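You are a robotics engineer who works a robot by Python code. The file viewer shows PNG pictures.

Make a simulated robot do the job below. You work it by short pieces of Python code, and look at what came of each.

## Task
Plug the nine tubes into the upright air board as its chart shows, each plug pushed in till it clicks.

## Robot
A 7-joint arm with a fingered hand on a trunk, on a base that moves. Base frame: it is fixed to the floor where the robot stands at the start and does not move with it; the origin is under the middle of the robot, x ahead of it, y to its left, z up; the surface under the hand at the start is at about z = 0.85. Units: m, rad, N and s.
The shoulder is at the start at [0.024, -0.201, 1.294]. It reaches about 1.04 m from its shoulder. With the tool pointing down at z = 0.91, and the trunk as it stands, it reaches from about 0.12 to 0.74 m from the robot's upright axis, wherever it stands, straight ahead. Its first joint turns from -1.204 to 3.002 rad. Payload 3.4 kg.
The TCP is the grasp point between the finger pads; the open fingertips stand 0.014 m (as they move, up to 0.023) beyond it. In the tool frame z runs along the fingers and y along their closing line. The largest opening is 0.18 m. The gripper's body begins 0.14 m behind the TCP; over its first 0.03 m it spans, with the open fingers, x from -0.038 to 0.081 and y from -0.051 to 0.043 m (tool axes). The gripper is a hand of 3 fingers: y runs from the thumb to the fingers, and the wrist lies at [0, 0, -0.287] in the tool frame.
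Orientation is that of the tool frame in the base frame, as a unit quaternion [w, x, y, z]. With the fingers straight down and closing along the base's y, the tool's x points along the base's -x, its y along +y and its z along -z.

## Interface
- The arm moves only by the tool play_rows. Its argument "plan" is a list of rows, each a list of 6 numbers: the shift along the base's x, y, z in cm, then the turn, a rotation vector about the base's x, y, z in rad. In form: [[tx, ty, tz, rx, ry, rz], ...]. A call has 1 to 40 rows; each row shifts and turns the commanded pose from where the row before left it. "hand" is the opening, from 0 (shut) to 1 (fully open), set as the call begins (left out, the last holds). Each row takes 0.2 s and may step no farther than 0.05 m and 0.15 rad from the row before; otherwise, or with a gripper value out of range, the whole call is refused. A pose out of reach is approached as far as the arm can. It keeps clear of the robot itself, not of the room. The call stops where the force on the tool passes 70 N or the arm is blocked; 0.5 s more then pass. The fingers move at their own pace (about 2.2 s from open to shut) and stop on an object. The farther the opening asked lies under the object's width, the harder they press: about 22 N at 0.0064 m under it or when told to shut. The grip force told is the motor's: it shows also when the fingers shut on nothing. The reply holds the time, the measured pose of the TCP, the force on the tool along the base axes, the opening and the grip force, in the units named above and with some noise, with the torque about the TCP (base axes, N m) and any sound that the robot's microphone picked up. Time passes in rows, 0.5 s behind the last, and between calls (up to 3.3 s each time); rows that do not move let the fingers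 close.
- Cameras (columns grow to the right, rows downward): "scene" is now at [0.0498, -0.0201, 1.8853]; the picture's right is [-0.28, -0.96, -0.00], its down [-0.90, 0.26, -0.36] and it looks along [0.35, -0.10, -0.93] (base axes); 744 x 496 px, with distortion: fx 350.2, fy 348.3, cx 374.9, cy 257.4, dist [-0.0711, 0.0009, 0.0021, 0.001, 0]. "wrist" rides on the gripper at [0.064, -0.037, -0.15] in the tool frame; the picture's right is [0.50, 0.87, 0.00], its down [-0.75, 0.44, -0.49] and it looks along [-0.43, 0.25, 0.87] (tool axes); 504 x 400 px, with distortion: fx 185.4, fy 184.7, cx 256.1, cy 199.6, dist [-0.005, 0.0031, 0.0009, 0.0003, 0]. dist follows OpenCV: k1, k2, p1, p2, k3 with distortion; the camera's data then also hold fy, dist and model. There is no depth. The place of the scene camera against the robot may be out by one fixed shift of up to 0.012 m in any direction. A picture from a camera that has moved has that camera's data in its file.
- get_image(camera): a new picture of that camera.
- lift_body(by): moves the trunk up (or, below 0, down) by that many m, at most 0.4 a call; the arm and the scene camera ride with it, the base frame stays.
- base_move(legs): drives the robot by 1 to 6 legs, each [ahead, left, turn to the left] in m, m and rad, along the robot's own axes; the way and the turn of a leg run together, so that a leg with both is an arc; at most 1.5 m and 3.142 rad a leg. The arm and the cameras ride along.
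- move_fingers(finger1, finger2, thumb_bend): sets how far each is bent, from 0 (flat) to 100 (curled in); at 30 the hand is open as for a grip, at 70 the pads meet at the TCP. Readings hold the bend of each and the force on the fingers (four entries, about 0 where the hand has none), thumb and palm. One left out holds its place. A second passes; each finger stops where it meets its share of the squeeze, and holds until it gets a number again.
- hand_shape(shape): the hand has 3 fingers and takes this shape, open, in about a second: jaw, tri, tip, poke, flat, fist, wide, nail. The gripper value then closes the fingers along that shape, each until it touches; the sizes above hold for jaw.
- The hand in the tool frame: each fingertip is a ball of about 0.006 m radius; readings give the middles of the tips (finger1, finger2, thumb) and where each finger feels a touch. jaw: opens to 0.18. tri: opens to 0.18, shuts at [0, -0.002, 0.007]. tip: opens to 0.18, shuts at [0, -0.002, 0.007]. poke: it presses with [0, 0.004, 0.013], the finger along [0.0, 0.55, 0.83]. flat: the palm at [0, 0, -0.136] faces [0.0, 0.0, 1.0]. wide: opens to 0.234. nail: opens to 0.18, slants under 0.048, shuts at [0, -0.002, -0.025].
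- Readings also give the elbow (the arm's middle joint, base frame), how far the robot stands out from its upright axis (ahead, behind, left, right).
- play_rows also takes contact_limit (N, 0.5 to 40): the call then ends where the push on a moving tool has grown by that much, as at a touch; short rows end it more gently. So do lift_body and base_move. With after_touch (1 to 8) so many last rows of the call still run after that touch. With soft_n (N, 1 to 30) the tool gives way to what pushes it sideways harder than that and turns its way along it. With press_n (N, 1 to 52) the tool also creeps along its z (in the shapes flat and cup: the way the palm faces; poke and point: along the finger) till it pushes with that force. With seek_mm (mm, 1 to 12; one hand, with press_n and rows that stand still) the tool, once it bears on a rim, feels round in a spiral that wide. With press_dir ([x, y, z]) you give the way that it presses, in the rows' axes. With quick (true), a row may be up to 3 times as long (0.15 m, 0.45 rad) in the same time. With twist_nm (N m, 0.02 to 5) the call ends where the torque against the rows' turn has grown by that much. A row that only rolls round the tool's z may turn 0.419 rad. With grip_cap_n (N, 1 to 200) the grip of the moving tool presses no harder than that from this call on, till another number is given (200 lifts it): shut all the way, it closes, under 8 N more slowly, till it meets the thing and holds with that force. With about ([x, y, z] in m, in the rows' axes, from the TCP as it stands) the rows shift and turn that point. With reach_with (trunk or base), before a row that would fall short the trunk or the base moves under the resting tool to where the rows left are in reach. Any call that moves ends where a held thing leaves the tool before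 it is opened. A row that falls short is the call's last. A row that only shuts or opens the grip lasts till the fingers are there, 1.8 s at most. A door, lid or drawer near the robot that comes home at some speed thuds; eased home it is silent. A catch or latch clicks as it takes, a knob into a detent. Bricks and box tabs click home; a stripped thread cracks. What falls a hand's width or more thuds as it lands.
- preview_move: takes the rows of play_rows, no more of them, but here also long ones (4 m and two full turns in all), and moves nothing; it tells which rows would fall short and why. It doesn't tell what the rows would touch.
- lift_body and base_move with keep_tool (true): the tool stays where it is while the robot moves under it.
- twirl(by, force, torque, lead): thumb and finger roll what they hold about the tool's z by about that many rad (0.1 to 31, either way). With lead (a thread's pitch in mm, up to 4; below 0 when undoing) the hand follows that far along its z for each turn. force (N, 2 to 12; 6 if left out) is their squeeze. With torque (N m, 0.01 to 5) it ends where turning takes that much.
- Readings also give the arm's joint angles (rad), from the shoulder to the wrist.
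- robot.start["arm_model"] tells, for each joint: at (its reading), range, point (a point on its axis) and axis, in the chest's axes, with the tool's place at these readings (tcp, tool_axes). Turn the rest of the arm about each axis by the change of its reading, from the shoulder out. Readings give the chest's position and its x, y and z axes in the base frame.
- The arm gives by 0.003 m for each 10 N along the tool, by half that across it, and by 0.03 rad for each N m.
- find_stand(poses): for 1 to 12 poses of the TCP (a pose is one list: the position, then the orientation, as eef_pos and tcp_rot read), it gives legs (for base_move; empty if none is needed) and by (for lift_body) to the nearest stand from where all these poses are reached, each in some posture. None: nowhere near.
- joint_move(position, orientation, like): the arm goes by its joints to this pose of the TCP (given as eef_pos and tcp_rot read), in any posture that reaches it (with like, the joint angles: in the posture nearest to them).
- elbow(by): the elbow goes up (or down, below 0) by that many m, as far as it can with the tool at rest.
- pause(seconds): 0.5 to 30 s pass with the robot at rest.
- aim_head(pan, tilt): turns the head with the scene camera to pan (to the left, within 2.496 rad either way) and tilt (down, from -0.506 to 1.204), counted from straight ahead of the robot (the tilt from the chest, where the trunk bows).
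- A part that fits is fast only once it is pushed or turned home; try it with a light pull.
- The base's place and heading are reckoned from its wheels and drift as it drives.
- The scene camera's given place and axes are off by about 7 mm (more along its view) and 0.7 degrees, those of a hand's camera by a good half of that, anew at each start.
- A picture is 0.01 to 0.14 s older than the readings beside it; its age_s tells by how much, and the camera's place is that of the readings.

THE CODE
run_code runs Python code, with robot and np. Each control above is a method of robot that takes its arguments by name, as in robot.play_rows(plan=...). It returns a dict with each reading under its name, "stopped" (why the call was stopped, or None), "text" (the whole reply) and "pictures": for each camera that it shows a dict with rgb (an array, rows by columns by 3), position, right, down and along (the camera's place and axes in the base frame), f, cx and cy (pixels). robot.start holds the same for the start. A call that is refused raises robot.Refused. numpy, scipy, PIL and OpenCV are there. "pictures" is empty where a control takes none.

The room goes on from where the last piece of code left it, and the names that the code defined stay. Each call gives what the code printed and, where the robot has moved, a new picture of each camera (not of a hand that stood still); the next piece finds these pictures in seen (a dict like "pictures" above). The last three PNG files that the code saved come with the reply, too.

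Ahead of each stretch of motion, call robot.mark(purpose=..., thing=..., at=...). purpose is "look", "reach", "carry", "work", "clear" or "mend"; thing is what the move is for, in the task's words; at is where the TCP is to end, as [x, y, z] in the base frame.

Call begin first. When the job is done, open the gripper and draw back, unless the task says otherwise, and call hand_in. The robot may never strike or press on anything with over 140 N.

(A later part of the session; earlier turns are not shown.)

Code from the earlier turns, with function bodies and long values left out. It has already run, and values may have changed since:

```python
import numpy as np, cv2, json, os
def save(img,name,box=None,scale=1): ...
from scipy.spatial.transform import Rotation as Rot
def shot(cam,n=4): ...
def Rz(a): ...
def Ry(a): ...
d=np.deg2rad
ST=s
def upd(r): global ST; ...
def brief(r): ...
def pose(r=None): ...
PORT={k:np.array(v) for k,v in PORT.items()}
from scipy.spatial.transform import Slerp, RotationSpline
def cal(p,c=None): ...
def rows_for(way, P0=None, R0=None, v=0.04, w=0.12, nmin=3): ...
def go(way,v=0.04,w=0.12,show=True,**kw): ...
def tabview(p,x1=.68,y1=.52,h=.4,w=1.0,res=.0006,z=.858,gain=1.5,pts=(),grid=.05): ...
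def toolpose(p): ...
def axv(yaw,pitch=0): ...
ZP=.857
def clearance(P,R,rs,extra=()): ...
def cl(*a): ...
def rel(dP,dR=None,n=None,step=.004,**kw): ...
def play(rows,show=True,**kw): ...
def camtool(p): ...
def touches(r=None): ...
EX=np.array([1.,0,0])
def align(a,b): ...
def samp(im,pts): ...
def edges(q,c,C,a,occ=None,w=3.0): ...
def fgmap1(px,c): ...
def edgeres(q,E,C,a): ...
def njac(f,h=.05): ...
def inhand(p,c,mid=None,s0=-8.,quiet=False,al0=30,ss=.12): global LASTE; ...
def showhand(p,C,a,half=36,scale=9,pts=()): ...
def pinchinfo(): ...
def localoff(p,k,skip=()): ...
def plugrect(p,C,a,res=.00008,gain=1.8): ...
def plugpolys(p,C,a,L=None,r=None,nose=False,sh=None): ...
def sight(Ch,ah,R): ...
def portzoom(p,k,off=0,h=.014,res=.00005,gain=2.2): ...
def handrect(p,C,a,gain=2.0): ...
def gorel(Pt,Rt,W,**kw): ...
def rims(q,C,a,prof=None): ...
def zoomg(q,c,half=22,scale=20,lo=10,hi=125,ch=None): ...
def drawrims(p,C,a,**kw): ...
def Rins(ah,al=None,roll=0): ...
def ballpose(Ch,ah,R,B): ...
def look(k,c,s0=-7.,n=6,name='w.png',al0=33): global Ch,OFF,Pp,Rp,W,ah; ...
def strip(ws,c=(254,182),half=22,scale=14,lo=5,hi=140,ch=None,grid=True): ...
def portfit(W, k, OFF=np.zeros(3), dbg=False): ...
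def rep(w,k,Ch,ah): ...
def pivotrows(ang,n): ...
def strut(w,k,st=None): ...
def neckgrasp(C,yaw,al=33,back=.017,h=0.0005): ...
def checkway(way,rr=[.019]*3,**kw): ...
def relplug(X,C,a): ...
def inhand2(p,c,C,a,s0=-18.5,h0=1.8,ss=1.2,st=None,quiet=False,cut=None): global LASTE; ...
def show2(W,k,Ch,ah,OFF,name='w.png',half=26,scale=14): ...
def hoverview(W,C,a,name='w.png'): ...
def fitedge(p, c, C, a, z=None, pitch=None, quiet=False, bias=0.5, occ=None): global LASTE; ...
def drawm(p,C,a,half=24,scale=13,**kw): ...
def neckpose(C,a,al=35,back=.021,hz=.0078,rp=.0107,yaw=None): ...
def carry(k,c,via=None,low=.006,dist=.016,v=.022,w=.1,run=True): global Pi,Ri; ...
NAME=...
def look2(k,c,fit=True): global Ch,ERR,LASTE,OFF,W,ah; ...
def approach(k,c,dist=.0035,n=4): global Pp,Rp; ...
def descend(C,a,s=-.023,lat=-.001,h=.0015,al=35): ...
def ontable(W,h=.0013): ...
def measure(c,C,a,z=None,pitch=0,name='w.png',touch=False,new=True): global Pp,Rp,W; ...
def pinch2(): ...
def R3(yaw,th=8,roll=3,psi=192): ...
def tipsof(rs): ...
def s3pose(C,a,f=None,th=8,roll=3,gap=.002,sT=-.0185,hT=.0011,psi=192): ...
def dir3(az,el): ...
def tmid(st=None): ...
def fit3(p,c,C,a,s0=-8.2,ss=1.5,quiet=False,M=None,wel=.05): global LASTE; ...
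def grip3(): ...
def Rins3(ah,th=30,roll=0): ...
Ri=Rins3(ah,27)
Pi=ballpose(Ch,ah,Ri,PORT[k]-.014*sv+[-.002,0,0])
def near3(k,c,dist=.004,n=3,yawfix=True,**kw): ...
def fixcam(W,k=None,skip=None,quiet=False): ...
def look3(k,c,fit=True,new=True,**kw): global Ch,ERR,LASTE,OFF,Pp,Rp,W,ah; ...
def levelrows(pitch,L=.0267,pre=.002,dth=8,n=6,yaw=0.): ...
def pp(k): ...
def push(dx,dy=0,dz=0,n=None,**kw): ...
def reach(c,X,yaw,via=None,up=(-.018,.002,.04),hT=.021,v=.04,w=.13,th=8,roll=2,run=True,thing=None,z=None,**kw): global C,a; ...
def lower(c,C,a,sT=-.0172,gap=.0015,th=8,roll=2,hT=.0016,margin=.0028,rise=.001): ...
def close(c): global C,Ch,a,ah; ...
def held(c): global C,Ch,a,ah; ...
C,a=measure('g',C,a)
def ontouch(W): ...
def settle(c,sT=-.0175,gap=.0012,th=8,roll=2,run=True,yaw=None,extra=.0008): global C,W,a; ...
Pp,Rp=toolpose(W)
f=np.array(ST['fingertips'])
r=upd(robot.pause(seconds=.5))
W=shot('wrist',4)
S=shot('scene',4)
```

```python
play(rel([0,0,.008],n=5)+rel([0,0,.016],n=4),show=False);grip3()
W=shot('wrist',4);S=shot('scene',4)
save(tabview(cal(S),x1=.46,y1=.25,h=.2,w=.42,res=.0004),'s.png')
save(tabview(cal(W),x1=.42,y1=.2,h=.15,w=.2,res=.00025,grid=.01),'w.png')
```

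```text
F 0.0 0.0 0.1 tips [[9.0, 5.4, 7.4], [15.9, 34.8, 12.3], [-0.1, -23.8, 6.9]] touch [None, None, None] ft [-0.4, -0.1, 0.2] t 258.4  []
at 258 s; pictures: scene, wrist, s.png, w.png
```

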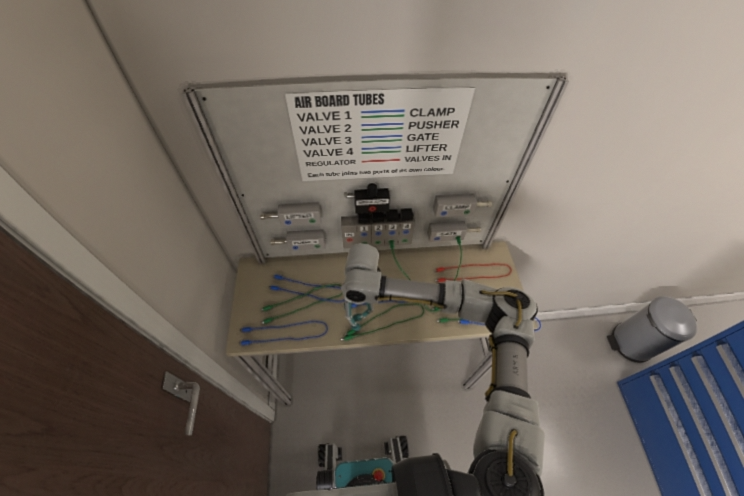

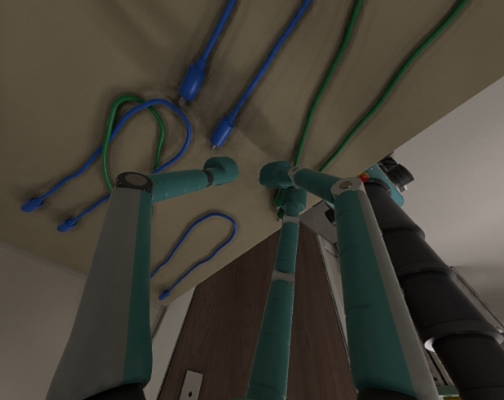

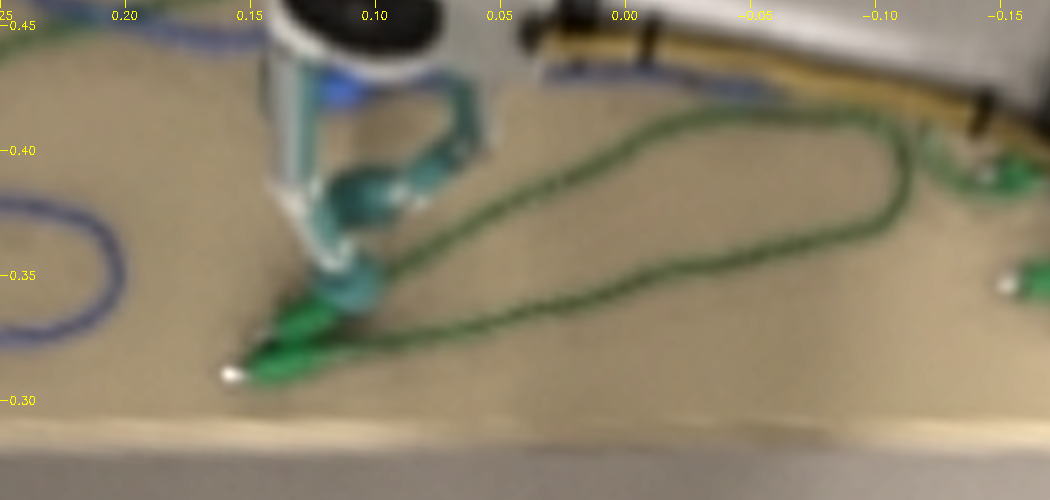

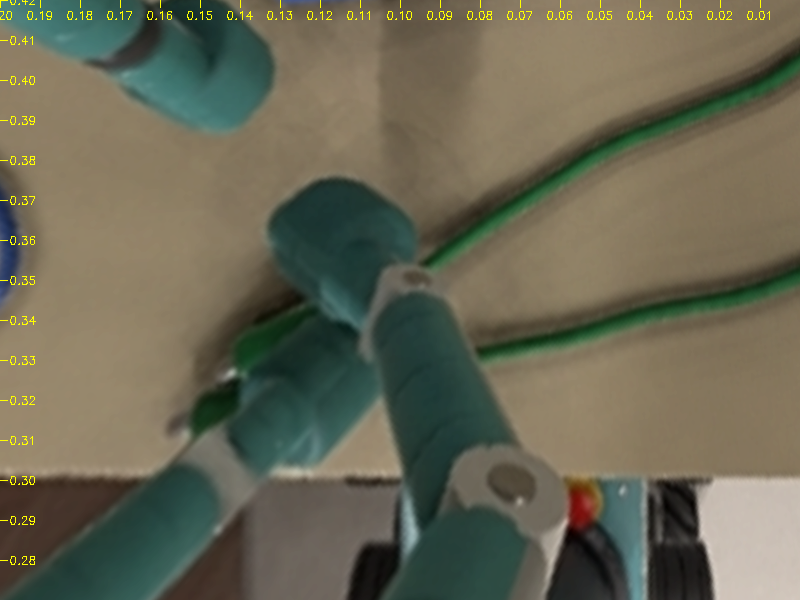

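```python
play(rel([0,0,.008],n=2)+[[0]*6]*3,hand=.08)
W=shot('wrist',6);Pp,Rp=toolpose(W)
save(tabview(cal(W),x1=.42,y1=.2,h=.15,w=.2,res=.00025,grid=.01),'w.png')
```

```text
{'t': 259.5, 'stopped': None, 'eef_pos': [0.3734, 0.1252, 0.8993], 'ft_force': [0.4, 0.0, 0.5], 'moment': [-0.03, -0.02, 0.01], 'finger_gap': 0.0154, 'grip_force': 0.1, 'bend': [67.0, 67.0, 66.0], 'finger forces': [0.0, 0.0, 0.0, 0.0, 0.1, 0.1], 'fingertips': [[0.0112, 0.0057, 0.0071], [-0.012, 0.0063, 0.0071], [0.0003, -0.0143, 0.0068]], 'joint angles': [1.283, 0.503, -1.478, 1.866, 1.365, -1.468, -2.016]}
  >> mean force: [0.21, 0.36, -0.14]
  >> joints allow a turn about the tool's z of: [5.236, -0.873]
at 260 s; pictures: scene, wrist, w.png
```

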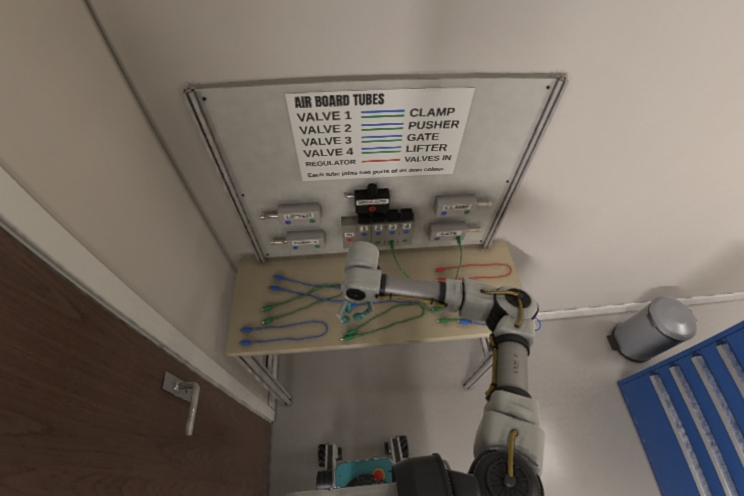

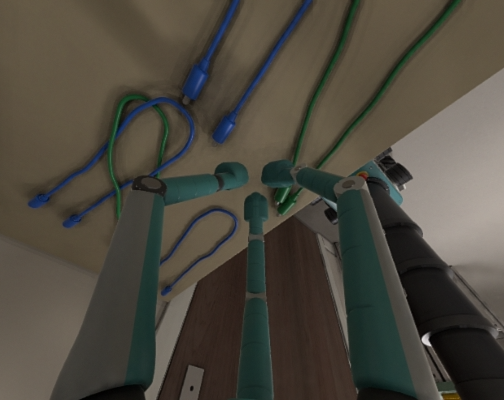

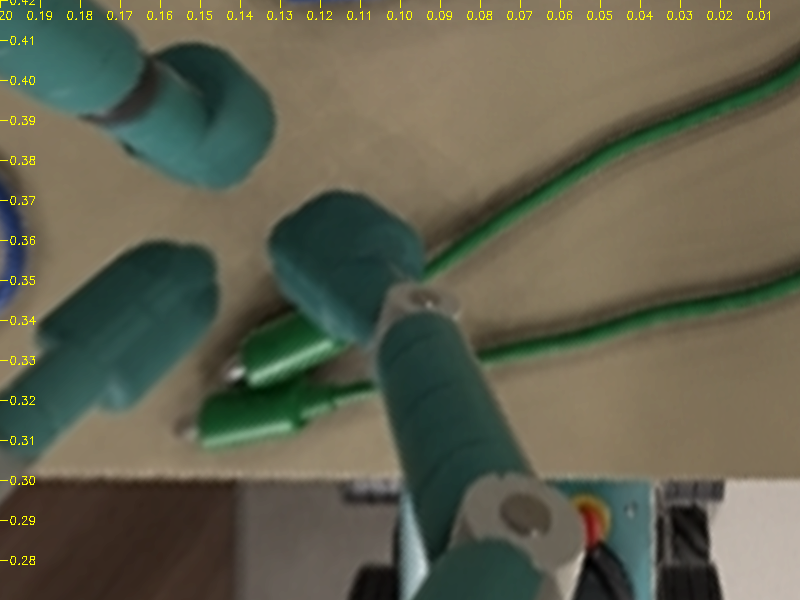

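```python
r=upd(robot.move_fingers(finger1=70,finger2=69.6,thumb_bend=62));grip3()
f=np.array(ST['fingertips']);Rt=R3(102,2,0)
def Tat(x,y,h): return np.array([x,y,.8503+h])-Rt@f[0]
way=[(Tat(.349,.077,.024),Rt),(Tat(.348,.077,.0092),Rt),(Tat(.356,.088,.0088),Rt),(Tat(.366,.093,.0088),Rt)]
print([(p+f@Rt.T).round(3).tolist() for p,_ in way[1::2]])
checkway(way,[.007,.008,.025],v=.012)
robot.mark(purpose='mend',thing='green tube plug: slide it clear of the other plug',at=way[-1][0].round(3).tolist())
go(way[:2],v=.014,show=False);grip3()
W=shot('wrist',4);Pp,Rp=toolpose(W);f=np.array(ST['fingertips'])
save(tabview(cal(W),x1=.42,y1=.18,h=.14,w=.18,res=.00022,z=.854,grid=.01,pts=Pp+f@Rp.T),'w.png')
print(((pose()[0]+f@pose()[1].T)[:,2]-.8503)*1e3)
```

```text
F 0.0 0.0 0.0 tips [[4.6, 3.9, 7.7], [-7.1, 3.6, 6.3], [0.3, -24.1, 7.1]] touch [None, None, None] ft [0.02, 0.06, -0.11] t 260.4  []
[[[0.348, 0.077, 0.859], [0.344, 0.088, 0.861], [0.372, 0.092, 0.86]], [[0.366, 0.093, 0.859], [0.362, 0.104, 0.861], [0.39, 0.108, 0.86]]]
10 ['reg 138.3 #75', 'valves 144.7 #72', 'valves 149.6 #72', 'valves 153.1 #72', 'valves 155.2 #72', 'valves 156.2 #72', 'valves 155.6 #72', 'valves 147.6 #72', 'valves 141.4 #72', 'valves 138.5 #72']
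every row is in reach
fingertips at the last pose, as now bent (base frame): [[0.368, 0.092, 0.86], [0.362, 0.102, 0.86], [0.39, 0.108, 0.86]]
  F 0.0 0.0 0.0 tips [[4.6, 3.9, 7.7], [-7.1, 3.6, 6.3], [0.3, -24.1, 7.1]] touch [None, None, None] ft [-1.4, 0.2, -0.3] t 262.4  []
[ 9.1191 10.8835 10.1588]
at 262 s; pictures: scene, wrist, w.png
```

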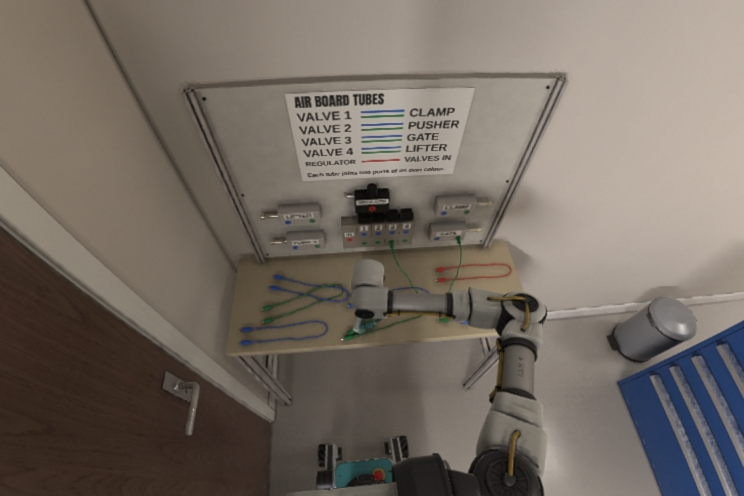

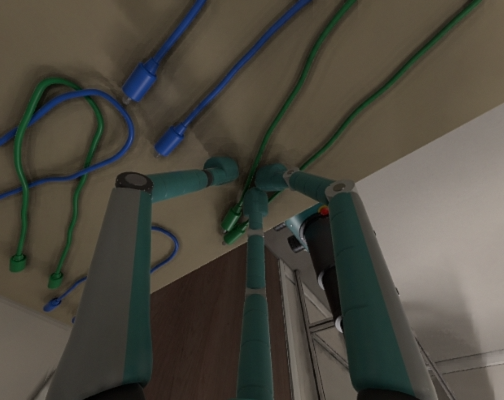

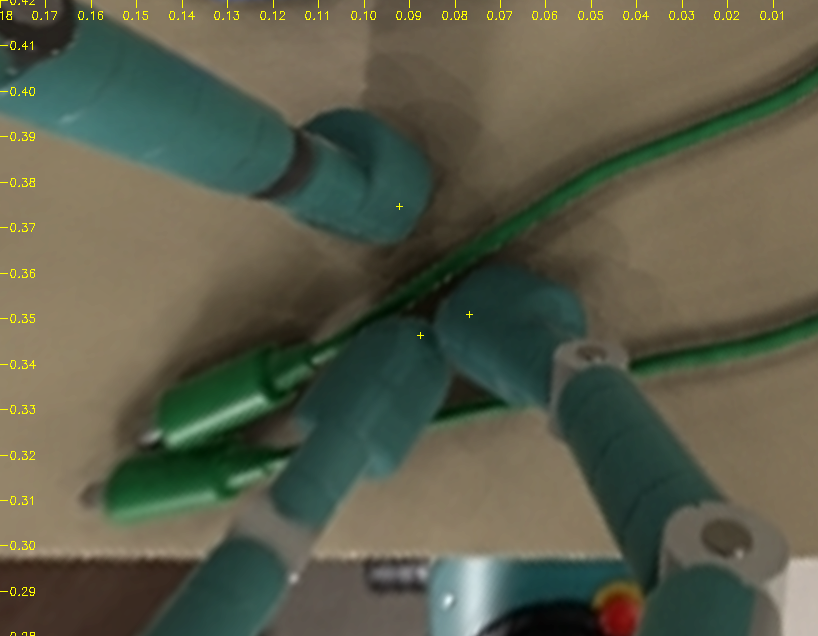

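```python
P,R=pose()
go([(P+[.008,.010,-.0006],R),(P+[.024,.016,-.0006],R)],v=.006,show=False);grip3()
W=shot('wrist',6);Pp,Rp=toolpose(W);f=np.array(ST['fingertips'])
save(tabview(cal(W),x1=.42,y1=.18,h=.14,w=.18,res=.00022,z=.854,grid=.01,pts=Pp+f@Rp.T),'w.png')
print(((pose()[0]+f@pose()[1].T)[:,2]-.8503)*1e3)
```

```text
F 0.0 0.1 0.0 tips [[4.6, 3.9, 7.7], [-7.1, 3.6, 6.3], [0.3, -24.1, 7.1]] touch [None, None, None] ft [0.2, -0.2, 0.2] t 264.2  []
[ 9.0191 10.7835 10.0588]
at 264 s; pictures: scene, wrist, w.png
```

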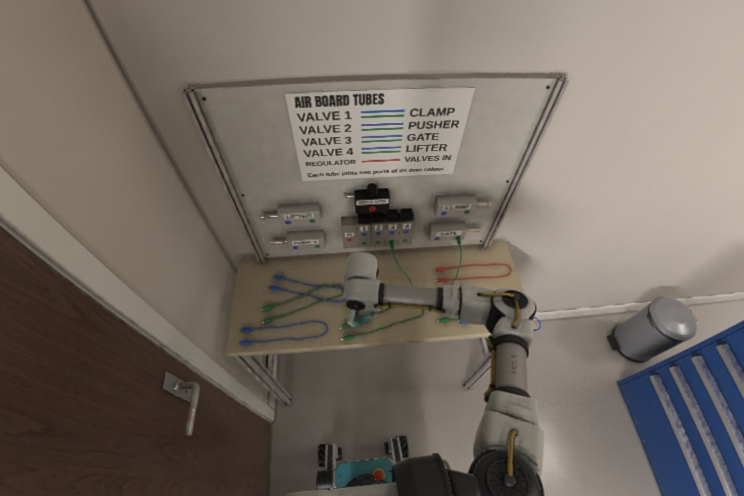

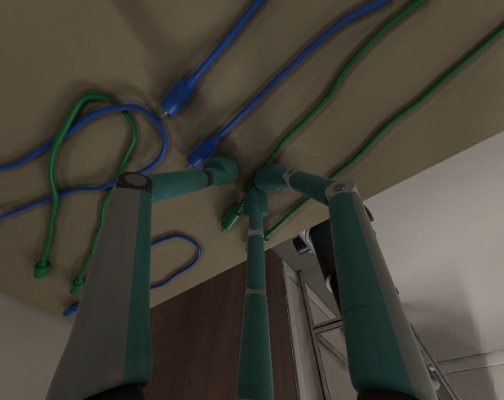

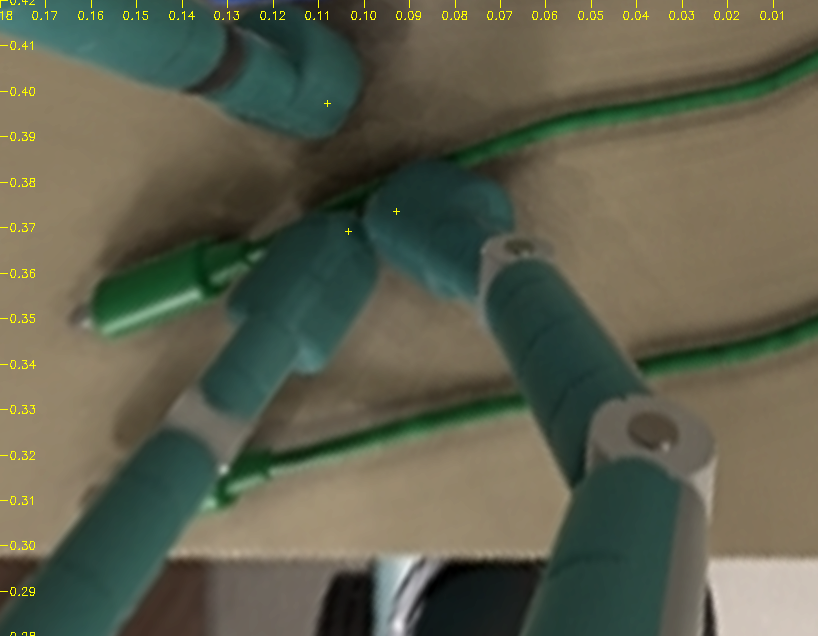

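```python
C,a=measure('g',np.array([.359,.143,ZP]),axv(109),new=False)
f=np.array(ST['fingertips'])
Pt,Rt=s3pose(C,a,th=2,roll=0,gap=.0028,sT=-.0178);Pt[2]=Pp[2];l=np.array([-a[1],a[0],0]);dP=Pt-Pp;print(dP@a,dP@l)
P,R=pose();dR=Rt@Rp.T
robot.mark(purpose='reach',thing='green tube plug',at=(P+dP).round(3).tolist())
go([(P+(dP@l+.001)*l+.45*(dP@a)*a,dR@R),(P+dP,dR@R)],v=.008,show=False);grip3()
C,a=measure('g',C,a)
```

```text
edgefit [358.91 142.62 112.08   0.65] z 857.0 pitch 0 rms 0.44 n 42
tips rel. plug [[-51.7, 5.1, 1.8], [-40.0, 5.2, 3.6], [-46.4, -22.7, 2.8]] pic-eef [ 1.9  2.1 -0.5]
0.035624495053629766 0.00735652649706174
  F 0.0 0.0 0.0 tips [[4.6, 3.9, 7.7], [-7.1, 3.6, 6.3], [0.3, -24.1, 7.1]] touch [None, None, None] ft [0.6, 0.0, 0.0] t 265.9  []
edgefit [359.93 141.6  109.41   0.53] z 857.0 pitch 0 rms 0.39 n 18
tips rel. plug [[-17.4, 10.8, 2.6], [-6.0, 13.5, 4.4], [-6.1, -15.2, 3.6]] pic-eef [ 3.1  0.4 -1.3]
at 266 s; pictures: scene, wrist, w.png
```

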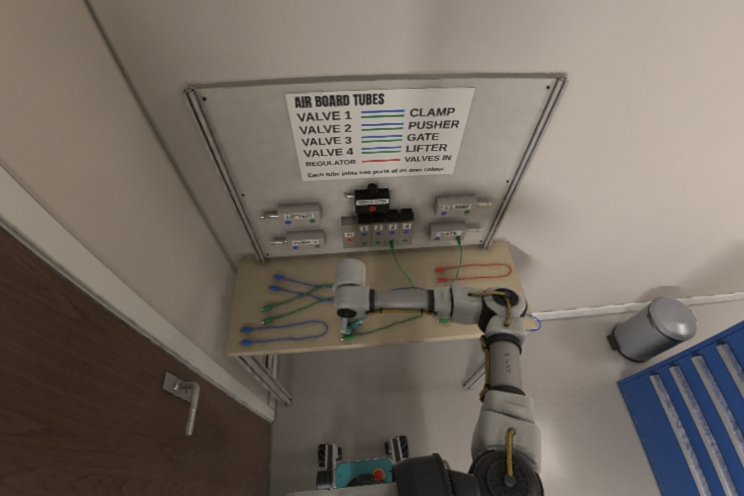

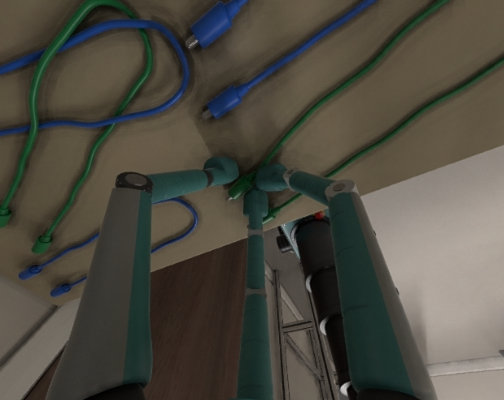

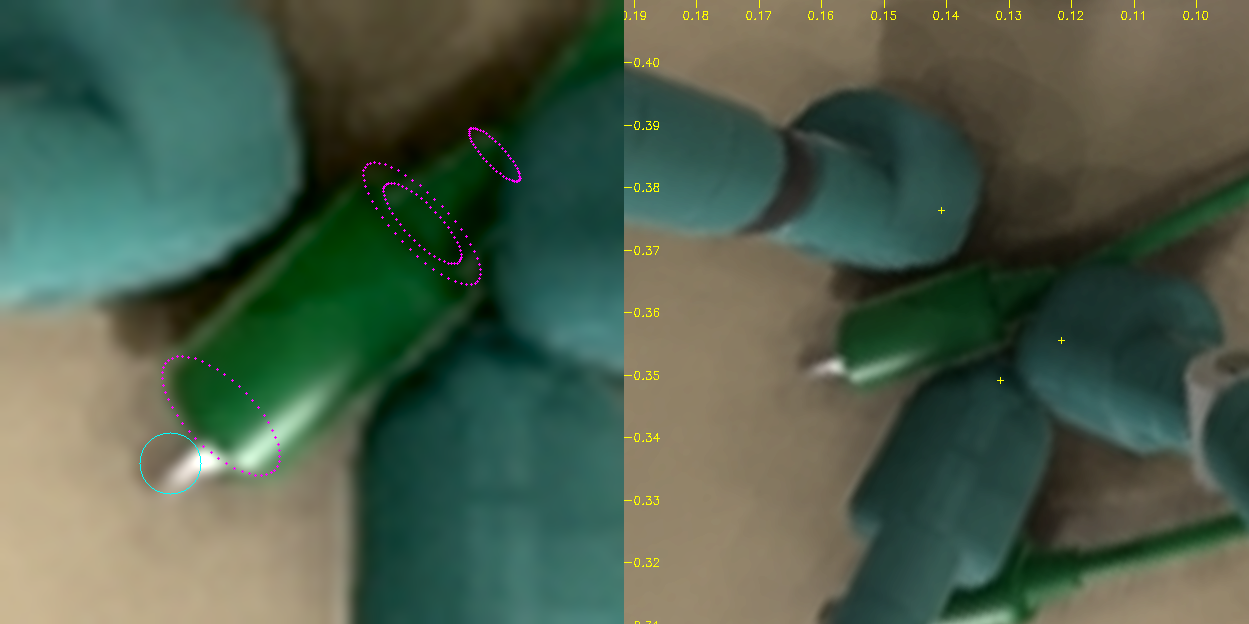

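```python
r=upd(robot.move_fingers(finger2=70.2,thumb_bend=65.3));grip3()
l=np.array([-a[1],a[0],0])
play(rel([0,0,-.001],l*d(2),n=1)+rel([0,0,-.004],n=8),contact_limit=1.8,show=False);grip3()
f=np.array(ST['fingertips']);print(((pose()[0]+f@pose()[1].T)[:,2]-.8503)*1e3)
W=ontouch(shot('wrist',6));C,a=measure('g',C,a,new=False)
```

```text
F 0.0 1.7 1.4 tips [[7.4, 2.3, 7.5], [-4.2, 2.8, 7.2], [-0.1, -18.6, 6.0]] touch [None, [-1.8, -0.4, 7.0], [-1.2, -12.8, 8.1]] ft [0.07, 0.0, 0.39] t 267.5  []
  F 0.0 2.1 1.9 tips [[5.3, 2.8, 6.4], [-5.0, 3.0, 6.7], [-0.6, -18.9, 6.2]] touch [None, [-3.1, -0.9, 7.9], [-1.3, -13.9, 9.0]] ft [0.2, 0.2, -0.3] t 268.6 stopped in row 3: the force on the tool changed by as much as was asked; the commanded pose now lies on the row's line, as far along as the tool got []
[10.   9.7 10.2]
  touch z corr -8.4
edgefit [364.96 138.64 111.56   1.29] z 857.0 pitch 0 rms 0.49 n 18
tips rel. plug [[-13.2, 13.5, -4.1], [-3.2, 15.9, -4.4], [-2.7, -6.4, -3.9]] pic-eef [ 2.5  0.5 -7.4]
at 269 s; pictures: scene, wrist, w.png
```

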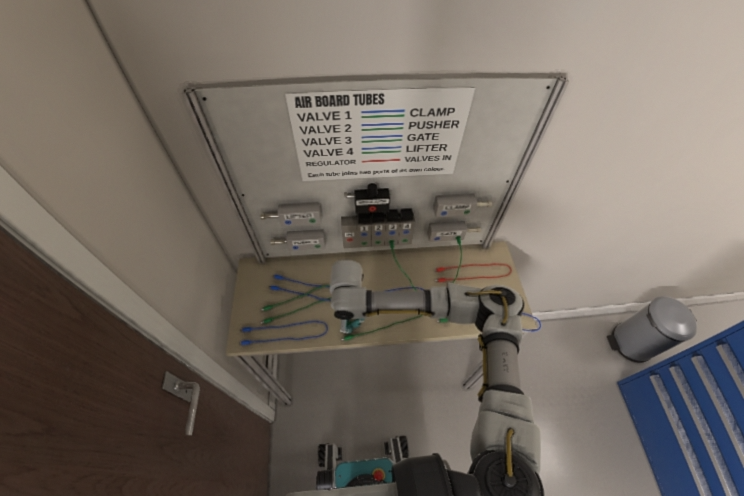

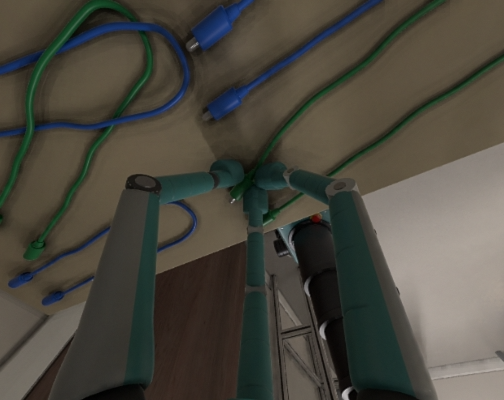

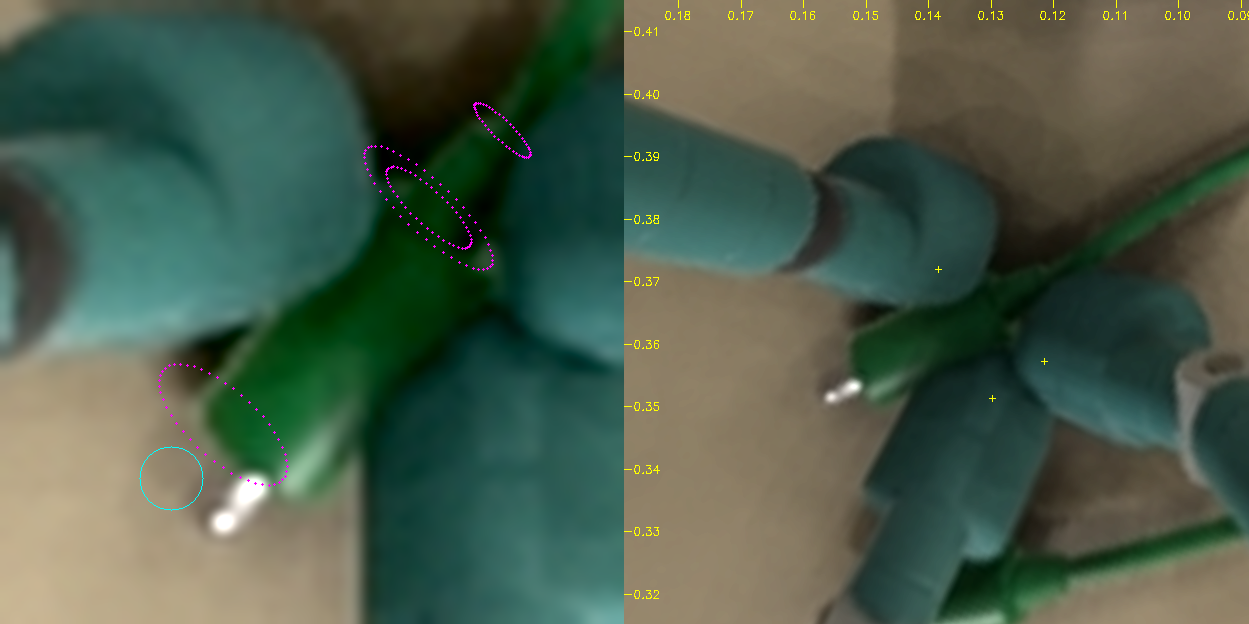

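```python
def tipz():
    f=np.array(ST['fingertips']);z=((pose()[0]+f@pose()[1].T)[:,2]-.8503)*1e3;print('  tip heights (eef)',z.round(1));return z
play(rel([0,0,-.0036],n=4)+[[0]*6],contact_limit=6,show=False);grip3();tipz()
W=shot('wrist',6);C,a=measure('g',np.array([.36,.1416,ZP]),axv(113),new=False)
```

```text
F 0.4 0.7 1.2 tips [[6.6, 3.9, 6.7], [-5.9, 4.1, 7.2], [0.4, -17.3, 7.9]] touch [[4.0, 0.9, 8.1], [-4.3, 0.7, 9.2], [-1.7, -13.3, 8.6]] ft [0.7, 0.3, 0.3] t 269.9 stopped in row 4: the held thing left the tool; the commanded pose is now the measured one []
  tip heights (eef) [9.6 9.1 8.4]
edgefit [358.02 141.36 114.11   0.7 ] z 857.0 pitch 0 rms 0.18 n 15
tips rel. plug [[-17.7, 10.2, 3.6], [-5.5, 12.6, 3.1], [-7.9, -9.6, 2.4]] pic-eef [ 0.3 -0.6  0.7]
at 270 s; pictures: scene, wrist, w.png
```

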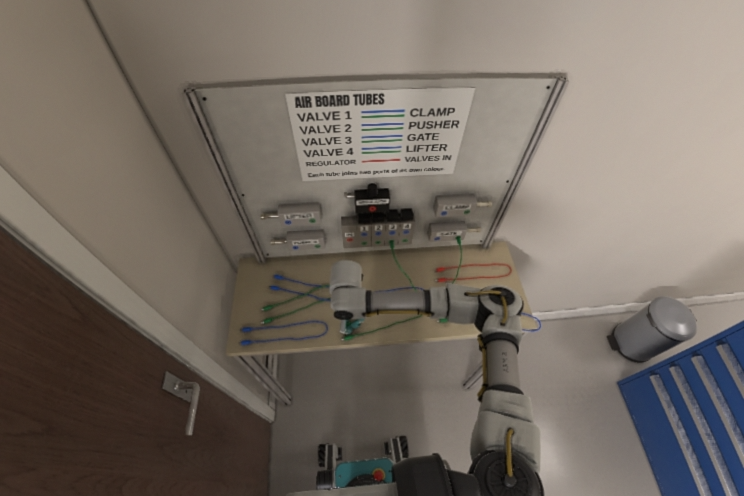

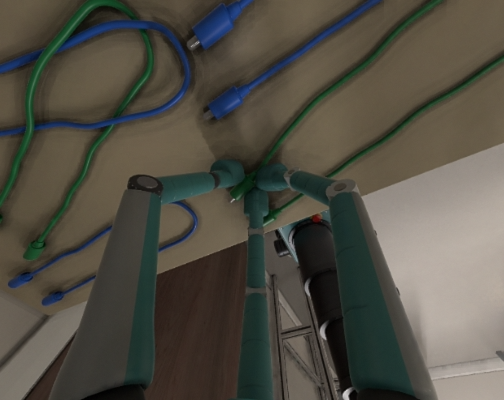

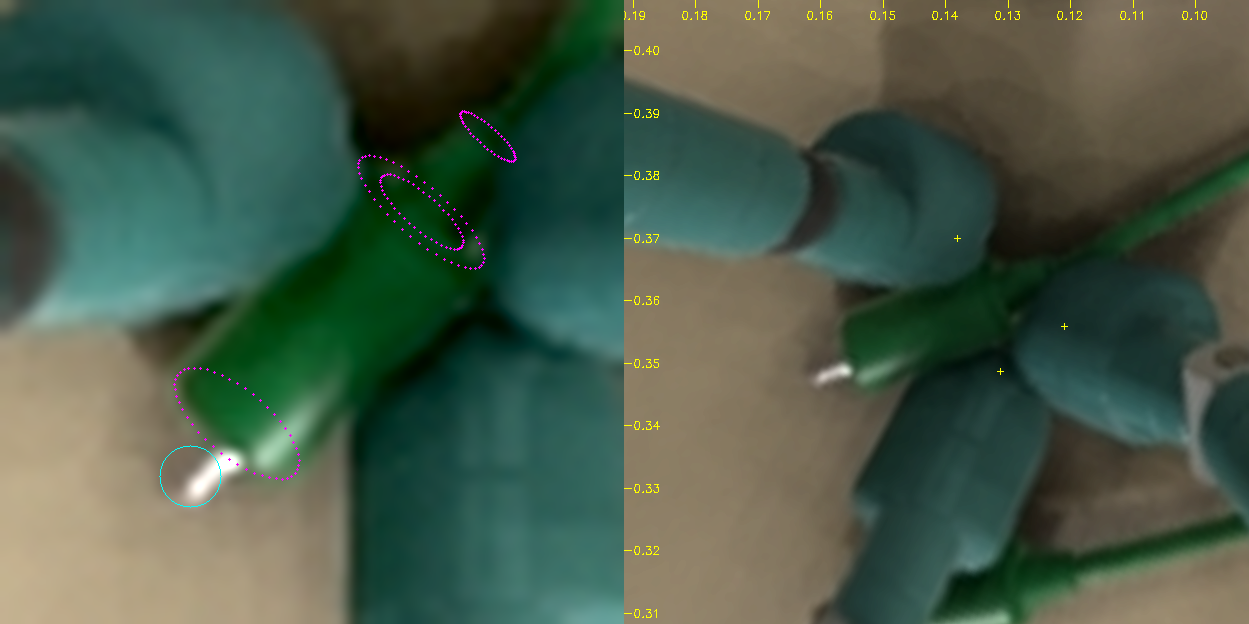

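```python
play(rel([0,0,-.0022],n=2)+[[0]*6],show=False);grip3();tipz()
r=upd(robot.move_fingers(finger1=70.5,finger2=71.5,thumb_bend=69));grip3();tipz()
held('g')
```

```text
F 3.7 2.6 1.7 tips [[6.1, 1.8, 8.1], [-4.9, 1.6, 7.0], [-0.1, -19.4, 5.2]] touch [[4.0, 2.4, 11.5], [-2.6, -3.1, 7.9], [-0.8, -15.6, 6.4]] ft [0.5, -1.0, 1.6] t 270.6  []
  tip heights (eef) [6.6 7.7 9.5]
  F 0.1 7.8 9.6 tips [[6.7, 4.3, 8.3], [-3.8, -0.3, 6.4], [-0.8, -19.9, 9.2]] touch [None, [-2.6, -4.1, 7.3], [-0.2, -18.0, 11.4]] ft [-0.38, -0.44, 4.35] t 272.0  []
  tip heights (eef) [7.7 9.6 6.9]
edgefit [362.49 142.13 104.45   0.75] z 857.0 pitch 0 rms 0.40 n 21
tips rel. plug [[-19.7, 12.5, 1.1], [-8.2, 11.7, 3.0], [-4.4, -7.8, 0.3]] pic-eef [0.9 0.7 0.1]
  touches rel plug [[-8.1, 7.7, 2.1], [-5.6, -6.2, -1.9]]
  in hand [ -7.6 -14.1   9.5] az 199.7
at 272 s; pictures: scene, wrist, w.png
```

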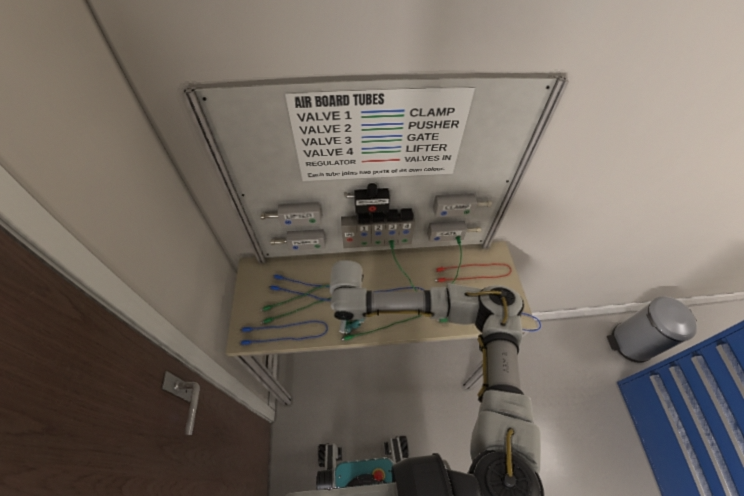

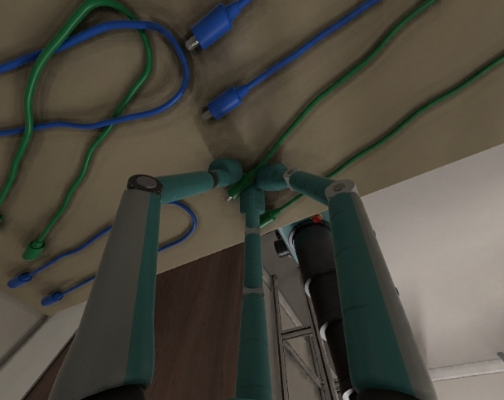

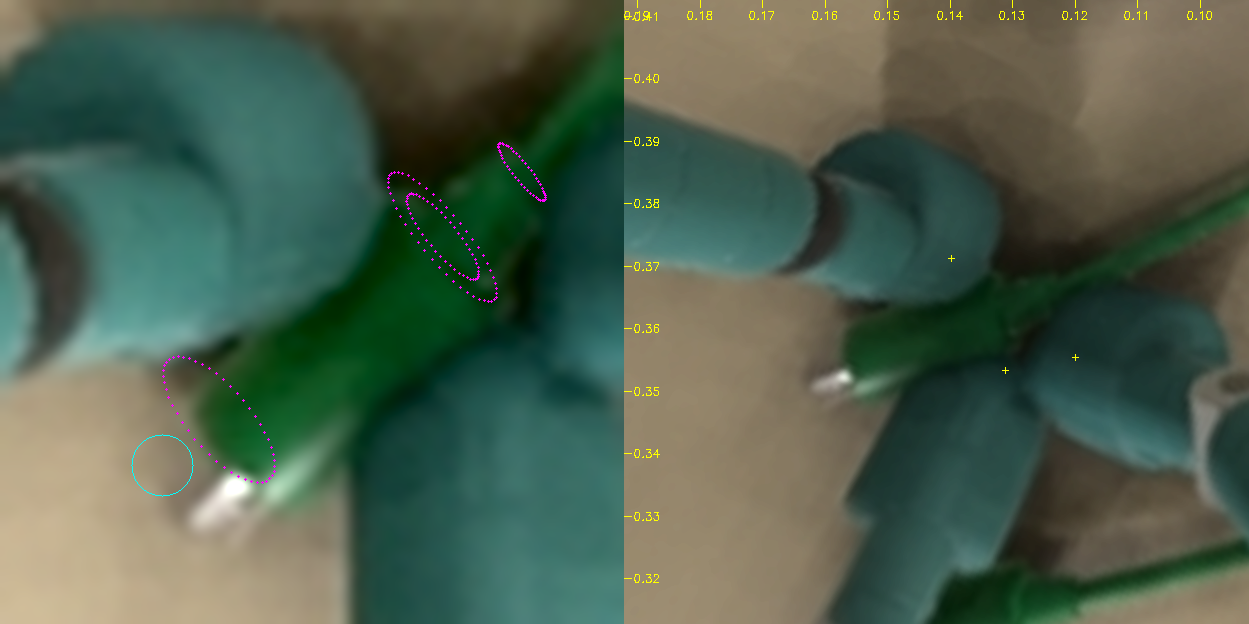

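```python
def playall(rows,**kw):
    # play rows; go on where a flicker of finger contact ends the call though the plug is still pinched
    import re
    heard=False
    while rows:
        r=upd(robot.play_rows(plan=rows[:40],**kw));heard|='heard: snap' in r['text'] or ('heard' in r['text'] and 'snap' in r['text'])
        if 'heard' in r['text']: print('  ',[l for l in r['text'].split('\n') if 'heard' in l])
        if not r['stopped']: rows=rows[40:];continue
        F=r['finger forces']
        if 'left the tool' in r['stopped'] and F[1]>1 and F[4]>1:
            n=int(re.search(r'row (\d+)',r['stopped']).group(1));print('  flicker in row',n);rows=rows[n:]
            if not np.any(np.abs(rows)>0): break
        else: break
    return heard
r=upd(robot.move_fingers(finger1=71,finger2=73.5,thumb_bend=72.5));grip3()
robot.mark(purpose='carry',thing='plug to port '+NAME['2g'],at=[.545,.02,.98])
playall(rel([0,0,.004],n=2)+rel([.004,0,.016],n=3));grip3()
W=shot('wrist',6);Pp,Rp=toolpose(W)
ah=dir3(186,0);Ch=tmid()+.007*ah
Ch,ah=fit3(W,'g',Ch,ah,s0=-7.5)
save(drawm(camtool(W),Ch,ah,30,14),'w.png')
```

```text
F 0.0 13.3 15.8 tips [[10.1, 4.7, 8.2], [1.5, 6.1, 3.3], [0.2, -13.9, 8.7]] touch [None, [2.6, 2.9, 9.2], [-0.2, -12.4, 10.5]] ft [0.06, 0.15, 3.96] t 273.7  []
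  F 0.1 13.1 10.2 tips [[10.9, 2.3, 8.8], [3.5, 4.8, 2.4], [-0.4, -14.8, 9.4]] touch [None, [3.6, 1.7, 8.8], [0.6, -10.7, 9.8]] ft [0.0, 0.2, -0.7] t 275.2  []
inhand C [-5.1 -3.2  9.9] az 169.3 el 3.7 bias 0.03 pinch at [-7.3  0.1  0.1] ball [-23.2   0.2  11.1] rms 0.36 n 20
at 275 s; pictures: scene, wrist, w.png
```

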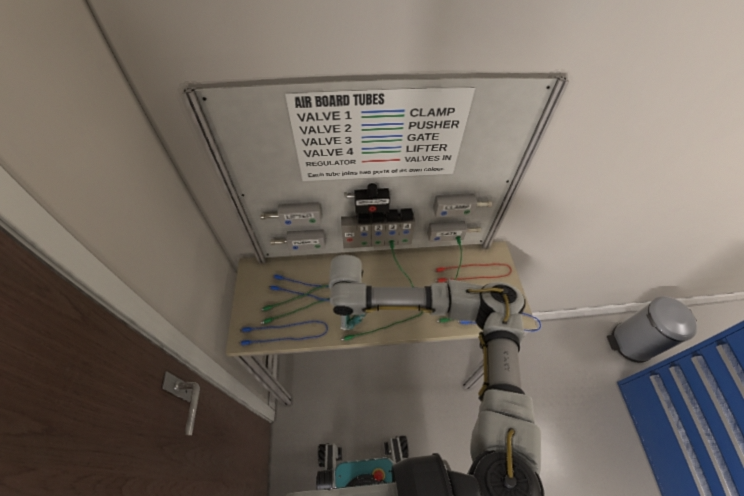

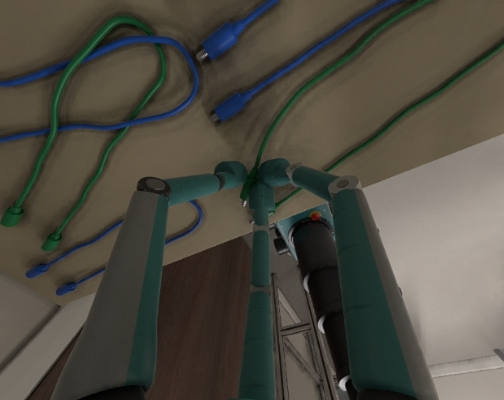

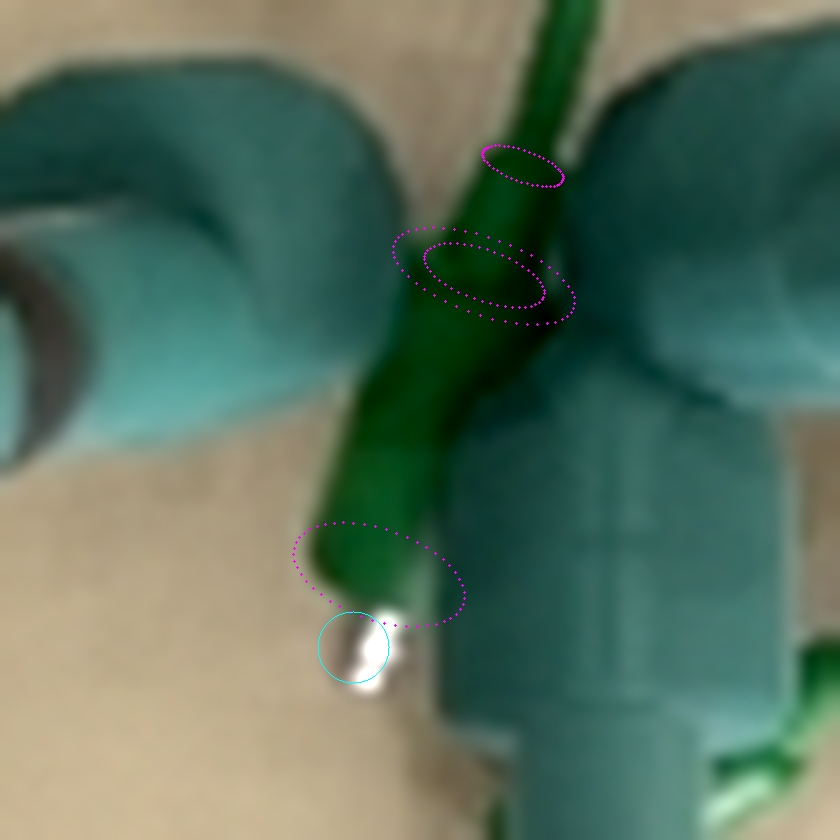

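```python
def carry3(k,c,via,th=27,roll=0,v=.028,w=.11,run=True,s0=-8.,pre=()):
    global Ri,Pi
    Ri=Rins3(ah,th,roll);sv=sight(Ch,ah,Ri)
    Pi=ballpose(Ch,ah,Ri,PORT[k]-.016*sv+[-.004,0,-.001])
    P,R=pose();sl=Slerp([0,1],Rot.from_matrix([R,Ri]))
    way=list(pre)+[(np.array(p_,float),sl(t_).as_matrix()) for p_,t_ in via]+[(Pi+[-.022,0,.002],sl(.95).as_matrix()),(Pi,Ri)]
    checkway(way,[.01,.002,.0145],v=v,w=w)
    print('at hole',cl(ballpose(Ch,ah,Ri,PORT[k]),Ri,[.01,.002,.0145]))
    if not run: return
    robot.mark(purpose='carry',thing='plug to port '+NAME[k],at=Pi.round(3).tolist())
    playall(rows_for(way,v=v,w=w));grip3()
    if tmid() is not None: look3(k,c,s0=s0)
k='2g'
carry3(k,'g',[((.40,.135,.925),.25),((.47,.09,.965),.6)],s0=-7.5)
```

```text
24 ['valves 141.1 #72', 'valves 140.3 #72', 'valves 140.0 #72', 'valves 140.5 #72', 'valves 133.5 #55', 'valves 126.3 #55', 'valves 119.6 #55', 'valves 113.1 #55', 'valves 106.9 #55', 'valves 101.1 #55', 'valves 96.1 #55', 'valves 91.8 #55', 'valves 88.4 #55', 'valves 86.1 #55', 'valves 85.2 #55', 'valves 85.8 #55', 'valves 84.9 #42', 'valves 77.6 #34', 'valves 68.8 #34', 'valves 59.2 #34', 'valves 48.1 #34', 'valves 35.0 #34', 'valves 21.5 #34', 'valves 15.6 #34']
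every row is in reach
fingertips at the last pose, as now bent (base frame): [[0.542, 0.029, 0.969], [0.547, 0.029, 0.977], [0.549, 0.009, 0.971]]
at hole valves -1.7 #34
  F 0.0 13.3 10.3 tips [[10.9, 2.3, 8.8], [3.4, 5.2, 2.4], [-0.4, -14.8, 9.4]] touch [None, [3.5, 1.3, 8.6], [1.0, -12.5, 10.5]] ft [-1.0, 0.2, 0.3] t 280.6  []
portfit n 42 r 9.36 rms 0.14
fixcam ['Pb', 'Pg', 'Gb', 'Ir', '1b', '1g', '2b', '3b', '2g'] [ 1.51  0.75  1.02  0.07 -0.22  0.06] res px 0.12
inhand C [-5.1 -3.6  9.3] az 167.6 el -1.6 bias 0.26 pinch at [-7.6 -0.4 -0. ] ball [-23.1   0.4   8.8] rms 0.24 n 19
ball-port [-17.9  -0.4   9.4] plug yaw 1.9 pitch 28.7
at 281 s; pictures: scene, wrist, w.png
```

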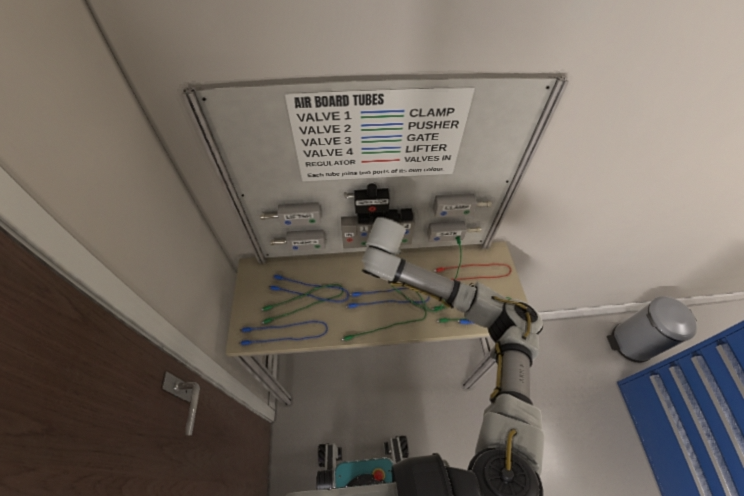

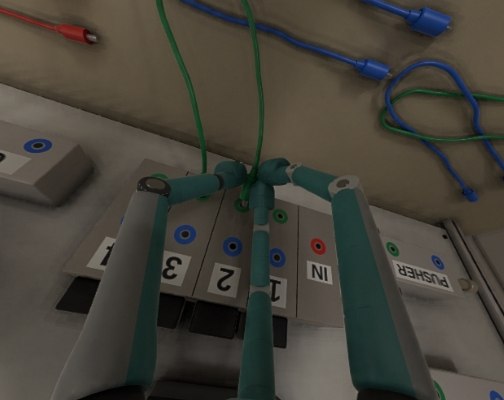

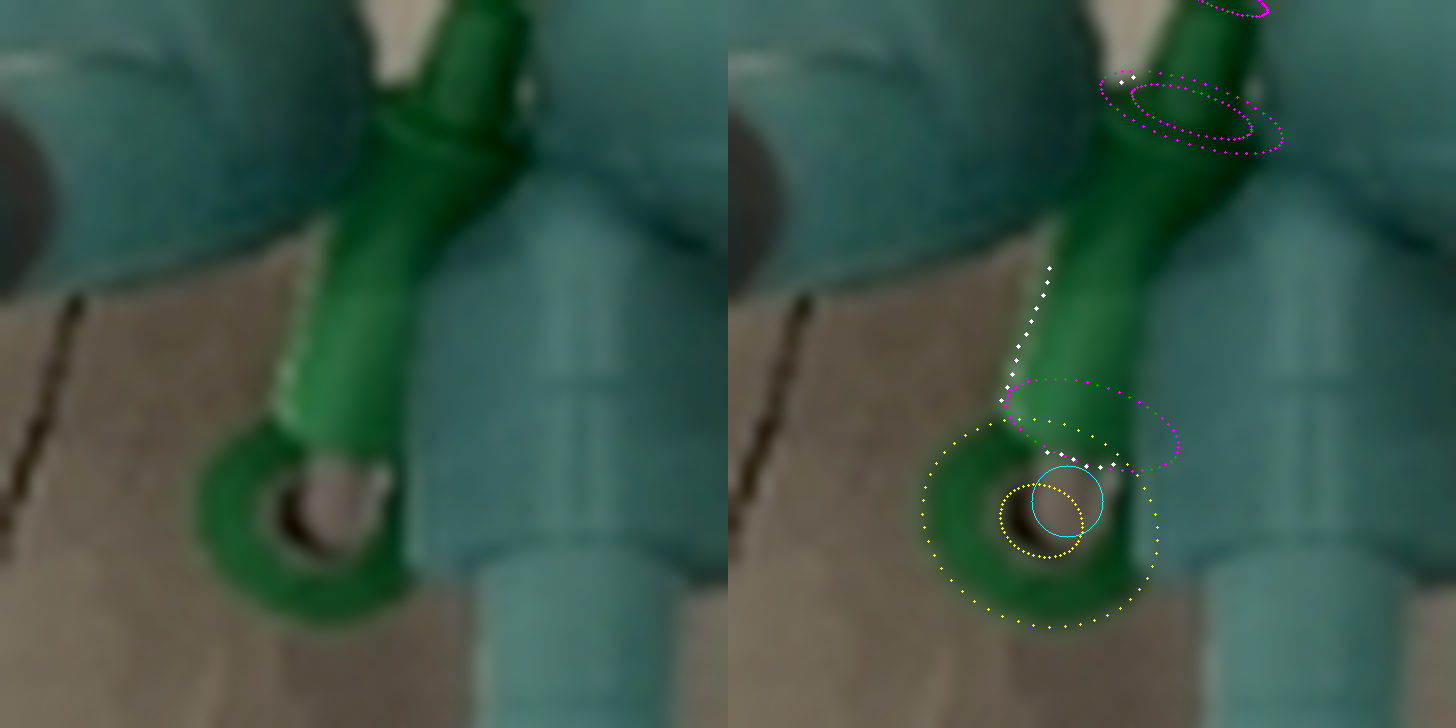

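```python
AIM=np.array([-.0013,0,-.00045])
def near3(k,c,dist=.004,n=4,th=None,yawfix=True,fit=False,**kw):
    aw=Rp@ah;Rt=Rz(-np.arctan2(aw[1],aw[0]))@Rp if yawfix else Rp
    rs=[.01,.002,.0145]
    if th is None:
        while clearance(ballpose(Ch,ah,Rt,PORT[k]+AIM),Rt,rs)[0][1][0]<3.5 and Rt[0,2]<.62: Rt=Ry(-d(1))@Rt
    else: Rt=Ry(-(d(th)-np.arcsin(Rt[0,2])))@Rt
    sv=sight(Ch,ah,Rt);Pt=ballpose(Ch,ah,Rt,PORT[k]+AIM-dist*sv)
    robot.mark(purpose='work',thing='plug into port '+NAME[k],at=(Pt+[.011,0,.01]).round(3).tolist())
    print('move',((Pt-Pp)*1e3).round(1),'tilt %.1f'%np.rad2deg(np.arcsin(Rt[0,2])),'clear',cl(Pt+dist*sv,Rt,rs))
    playall(rel(Pt-Pp,Rot.from_matrix(Rt@Rp.T).as_rotvec(),n=n));grip3()
    look3(k,c,fit=fit,**kw)
def seat(k,c):
    sv=sight(Ch,ah,Rp);dP=AIM-ERR;print('seat',(dP*1e3).round(1))
    playall(rel(dP,n=3)+rel(.0035*(Rp@ah+EX*2+sv)/4,n=4),contact_limit=2.5);grip3()
    look3(k,c,fit=False)
near3(k,'g')
```

```text
move [13.5  0.9 -9.6] tilt 31.1 clear valves 3.8 #34
  F 0.0 13.3 10.3 tips [[10.9, 2.3, 8.8], [3.4, 5.2, 2.4], [-0.4, -14.8, 9.4]] touch [None, [3.3, 1.6, 7.6], [1.5, -12.5, 10.1]] ft [0.4, -0.1, -0.5] t 281.7  []
portfit n 42 r 9.28 rms 0.17
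fixcam ['Pb', 'Pg', 'Gb', 'Ir', '1b', '1g', '2b', '3b', '2g'] [ 0.75  1.66  0.64  0.06 -0.11  0.05] res px 0.15
ball-port [-5.   0.3  1.1] plug yaw -0.2 pitch 32.4
at 282 s; pictures: scene, wrist, w.png
```

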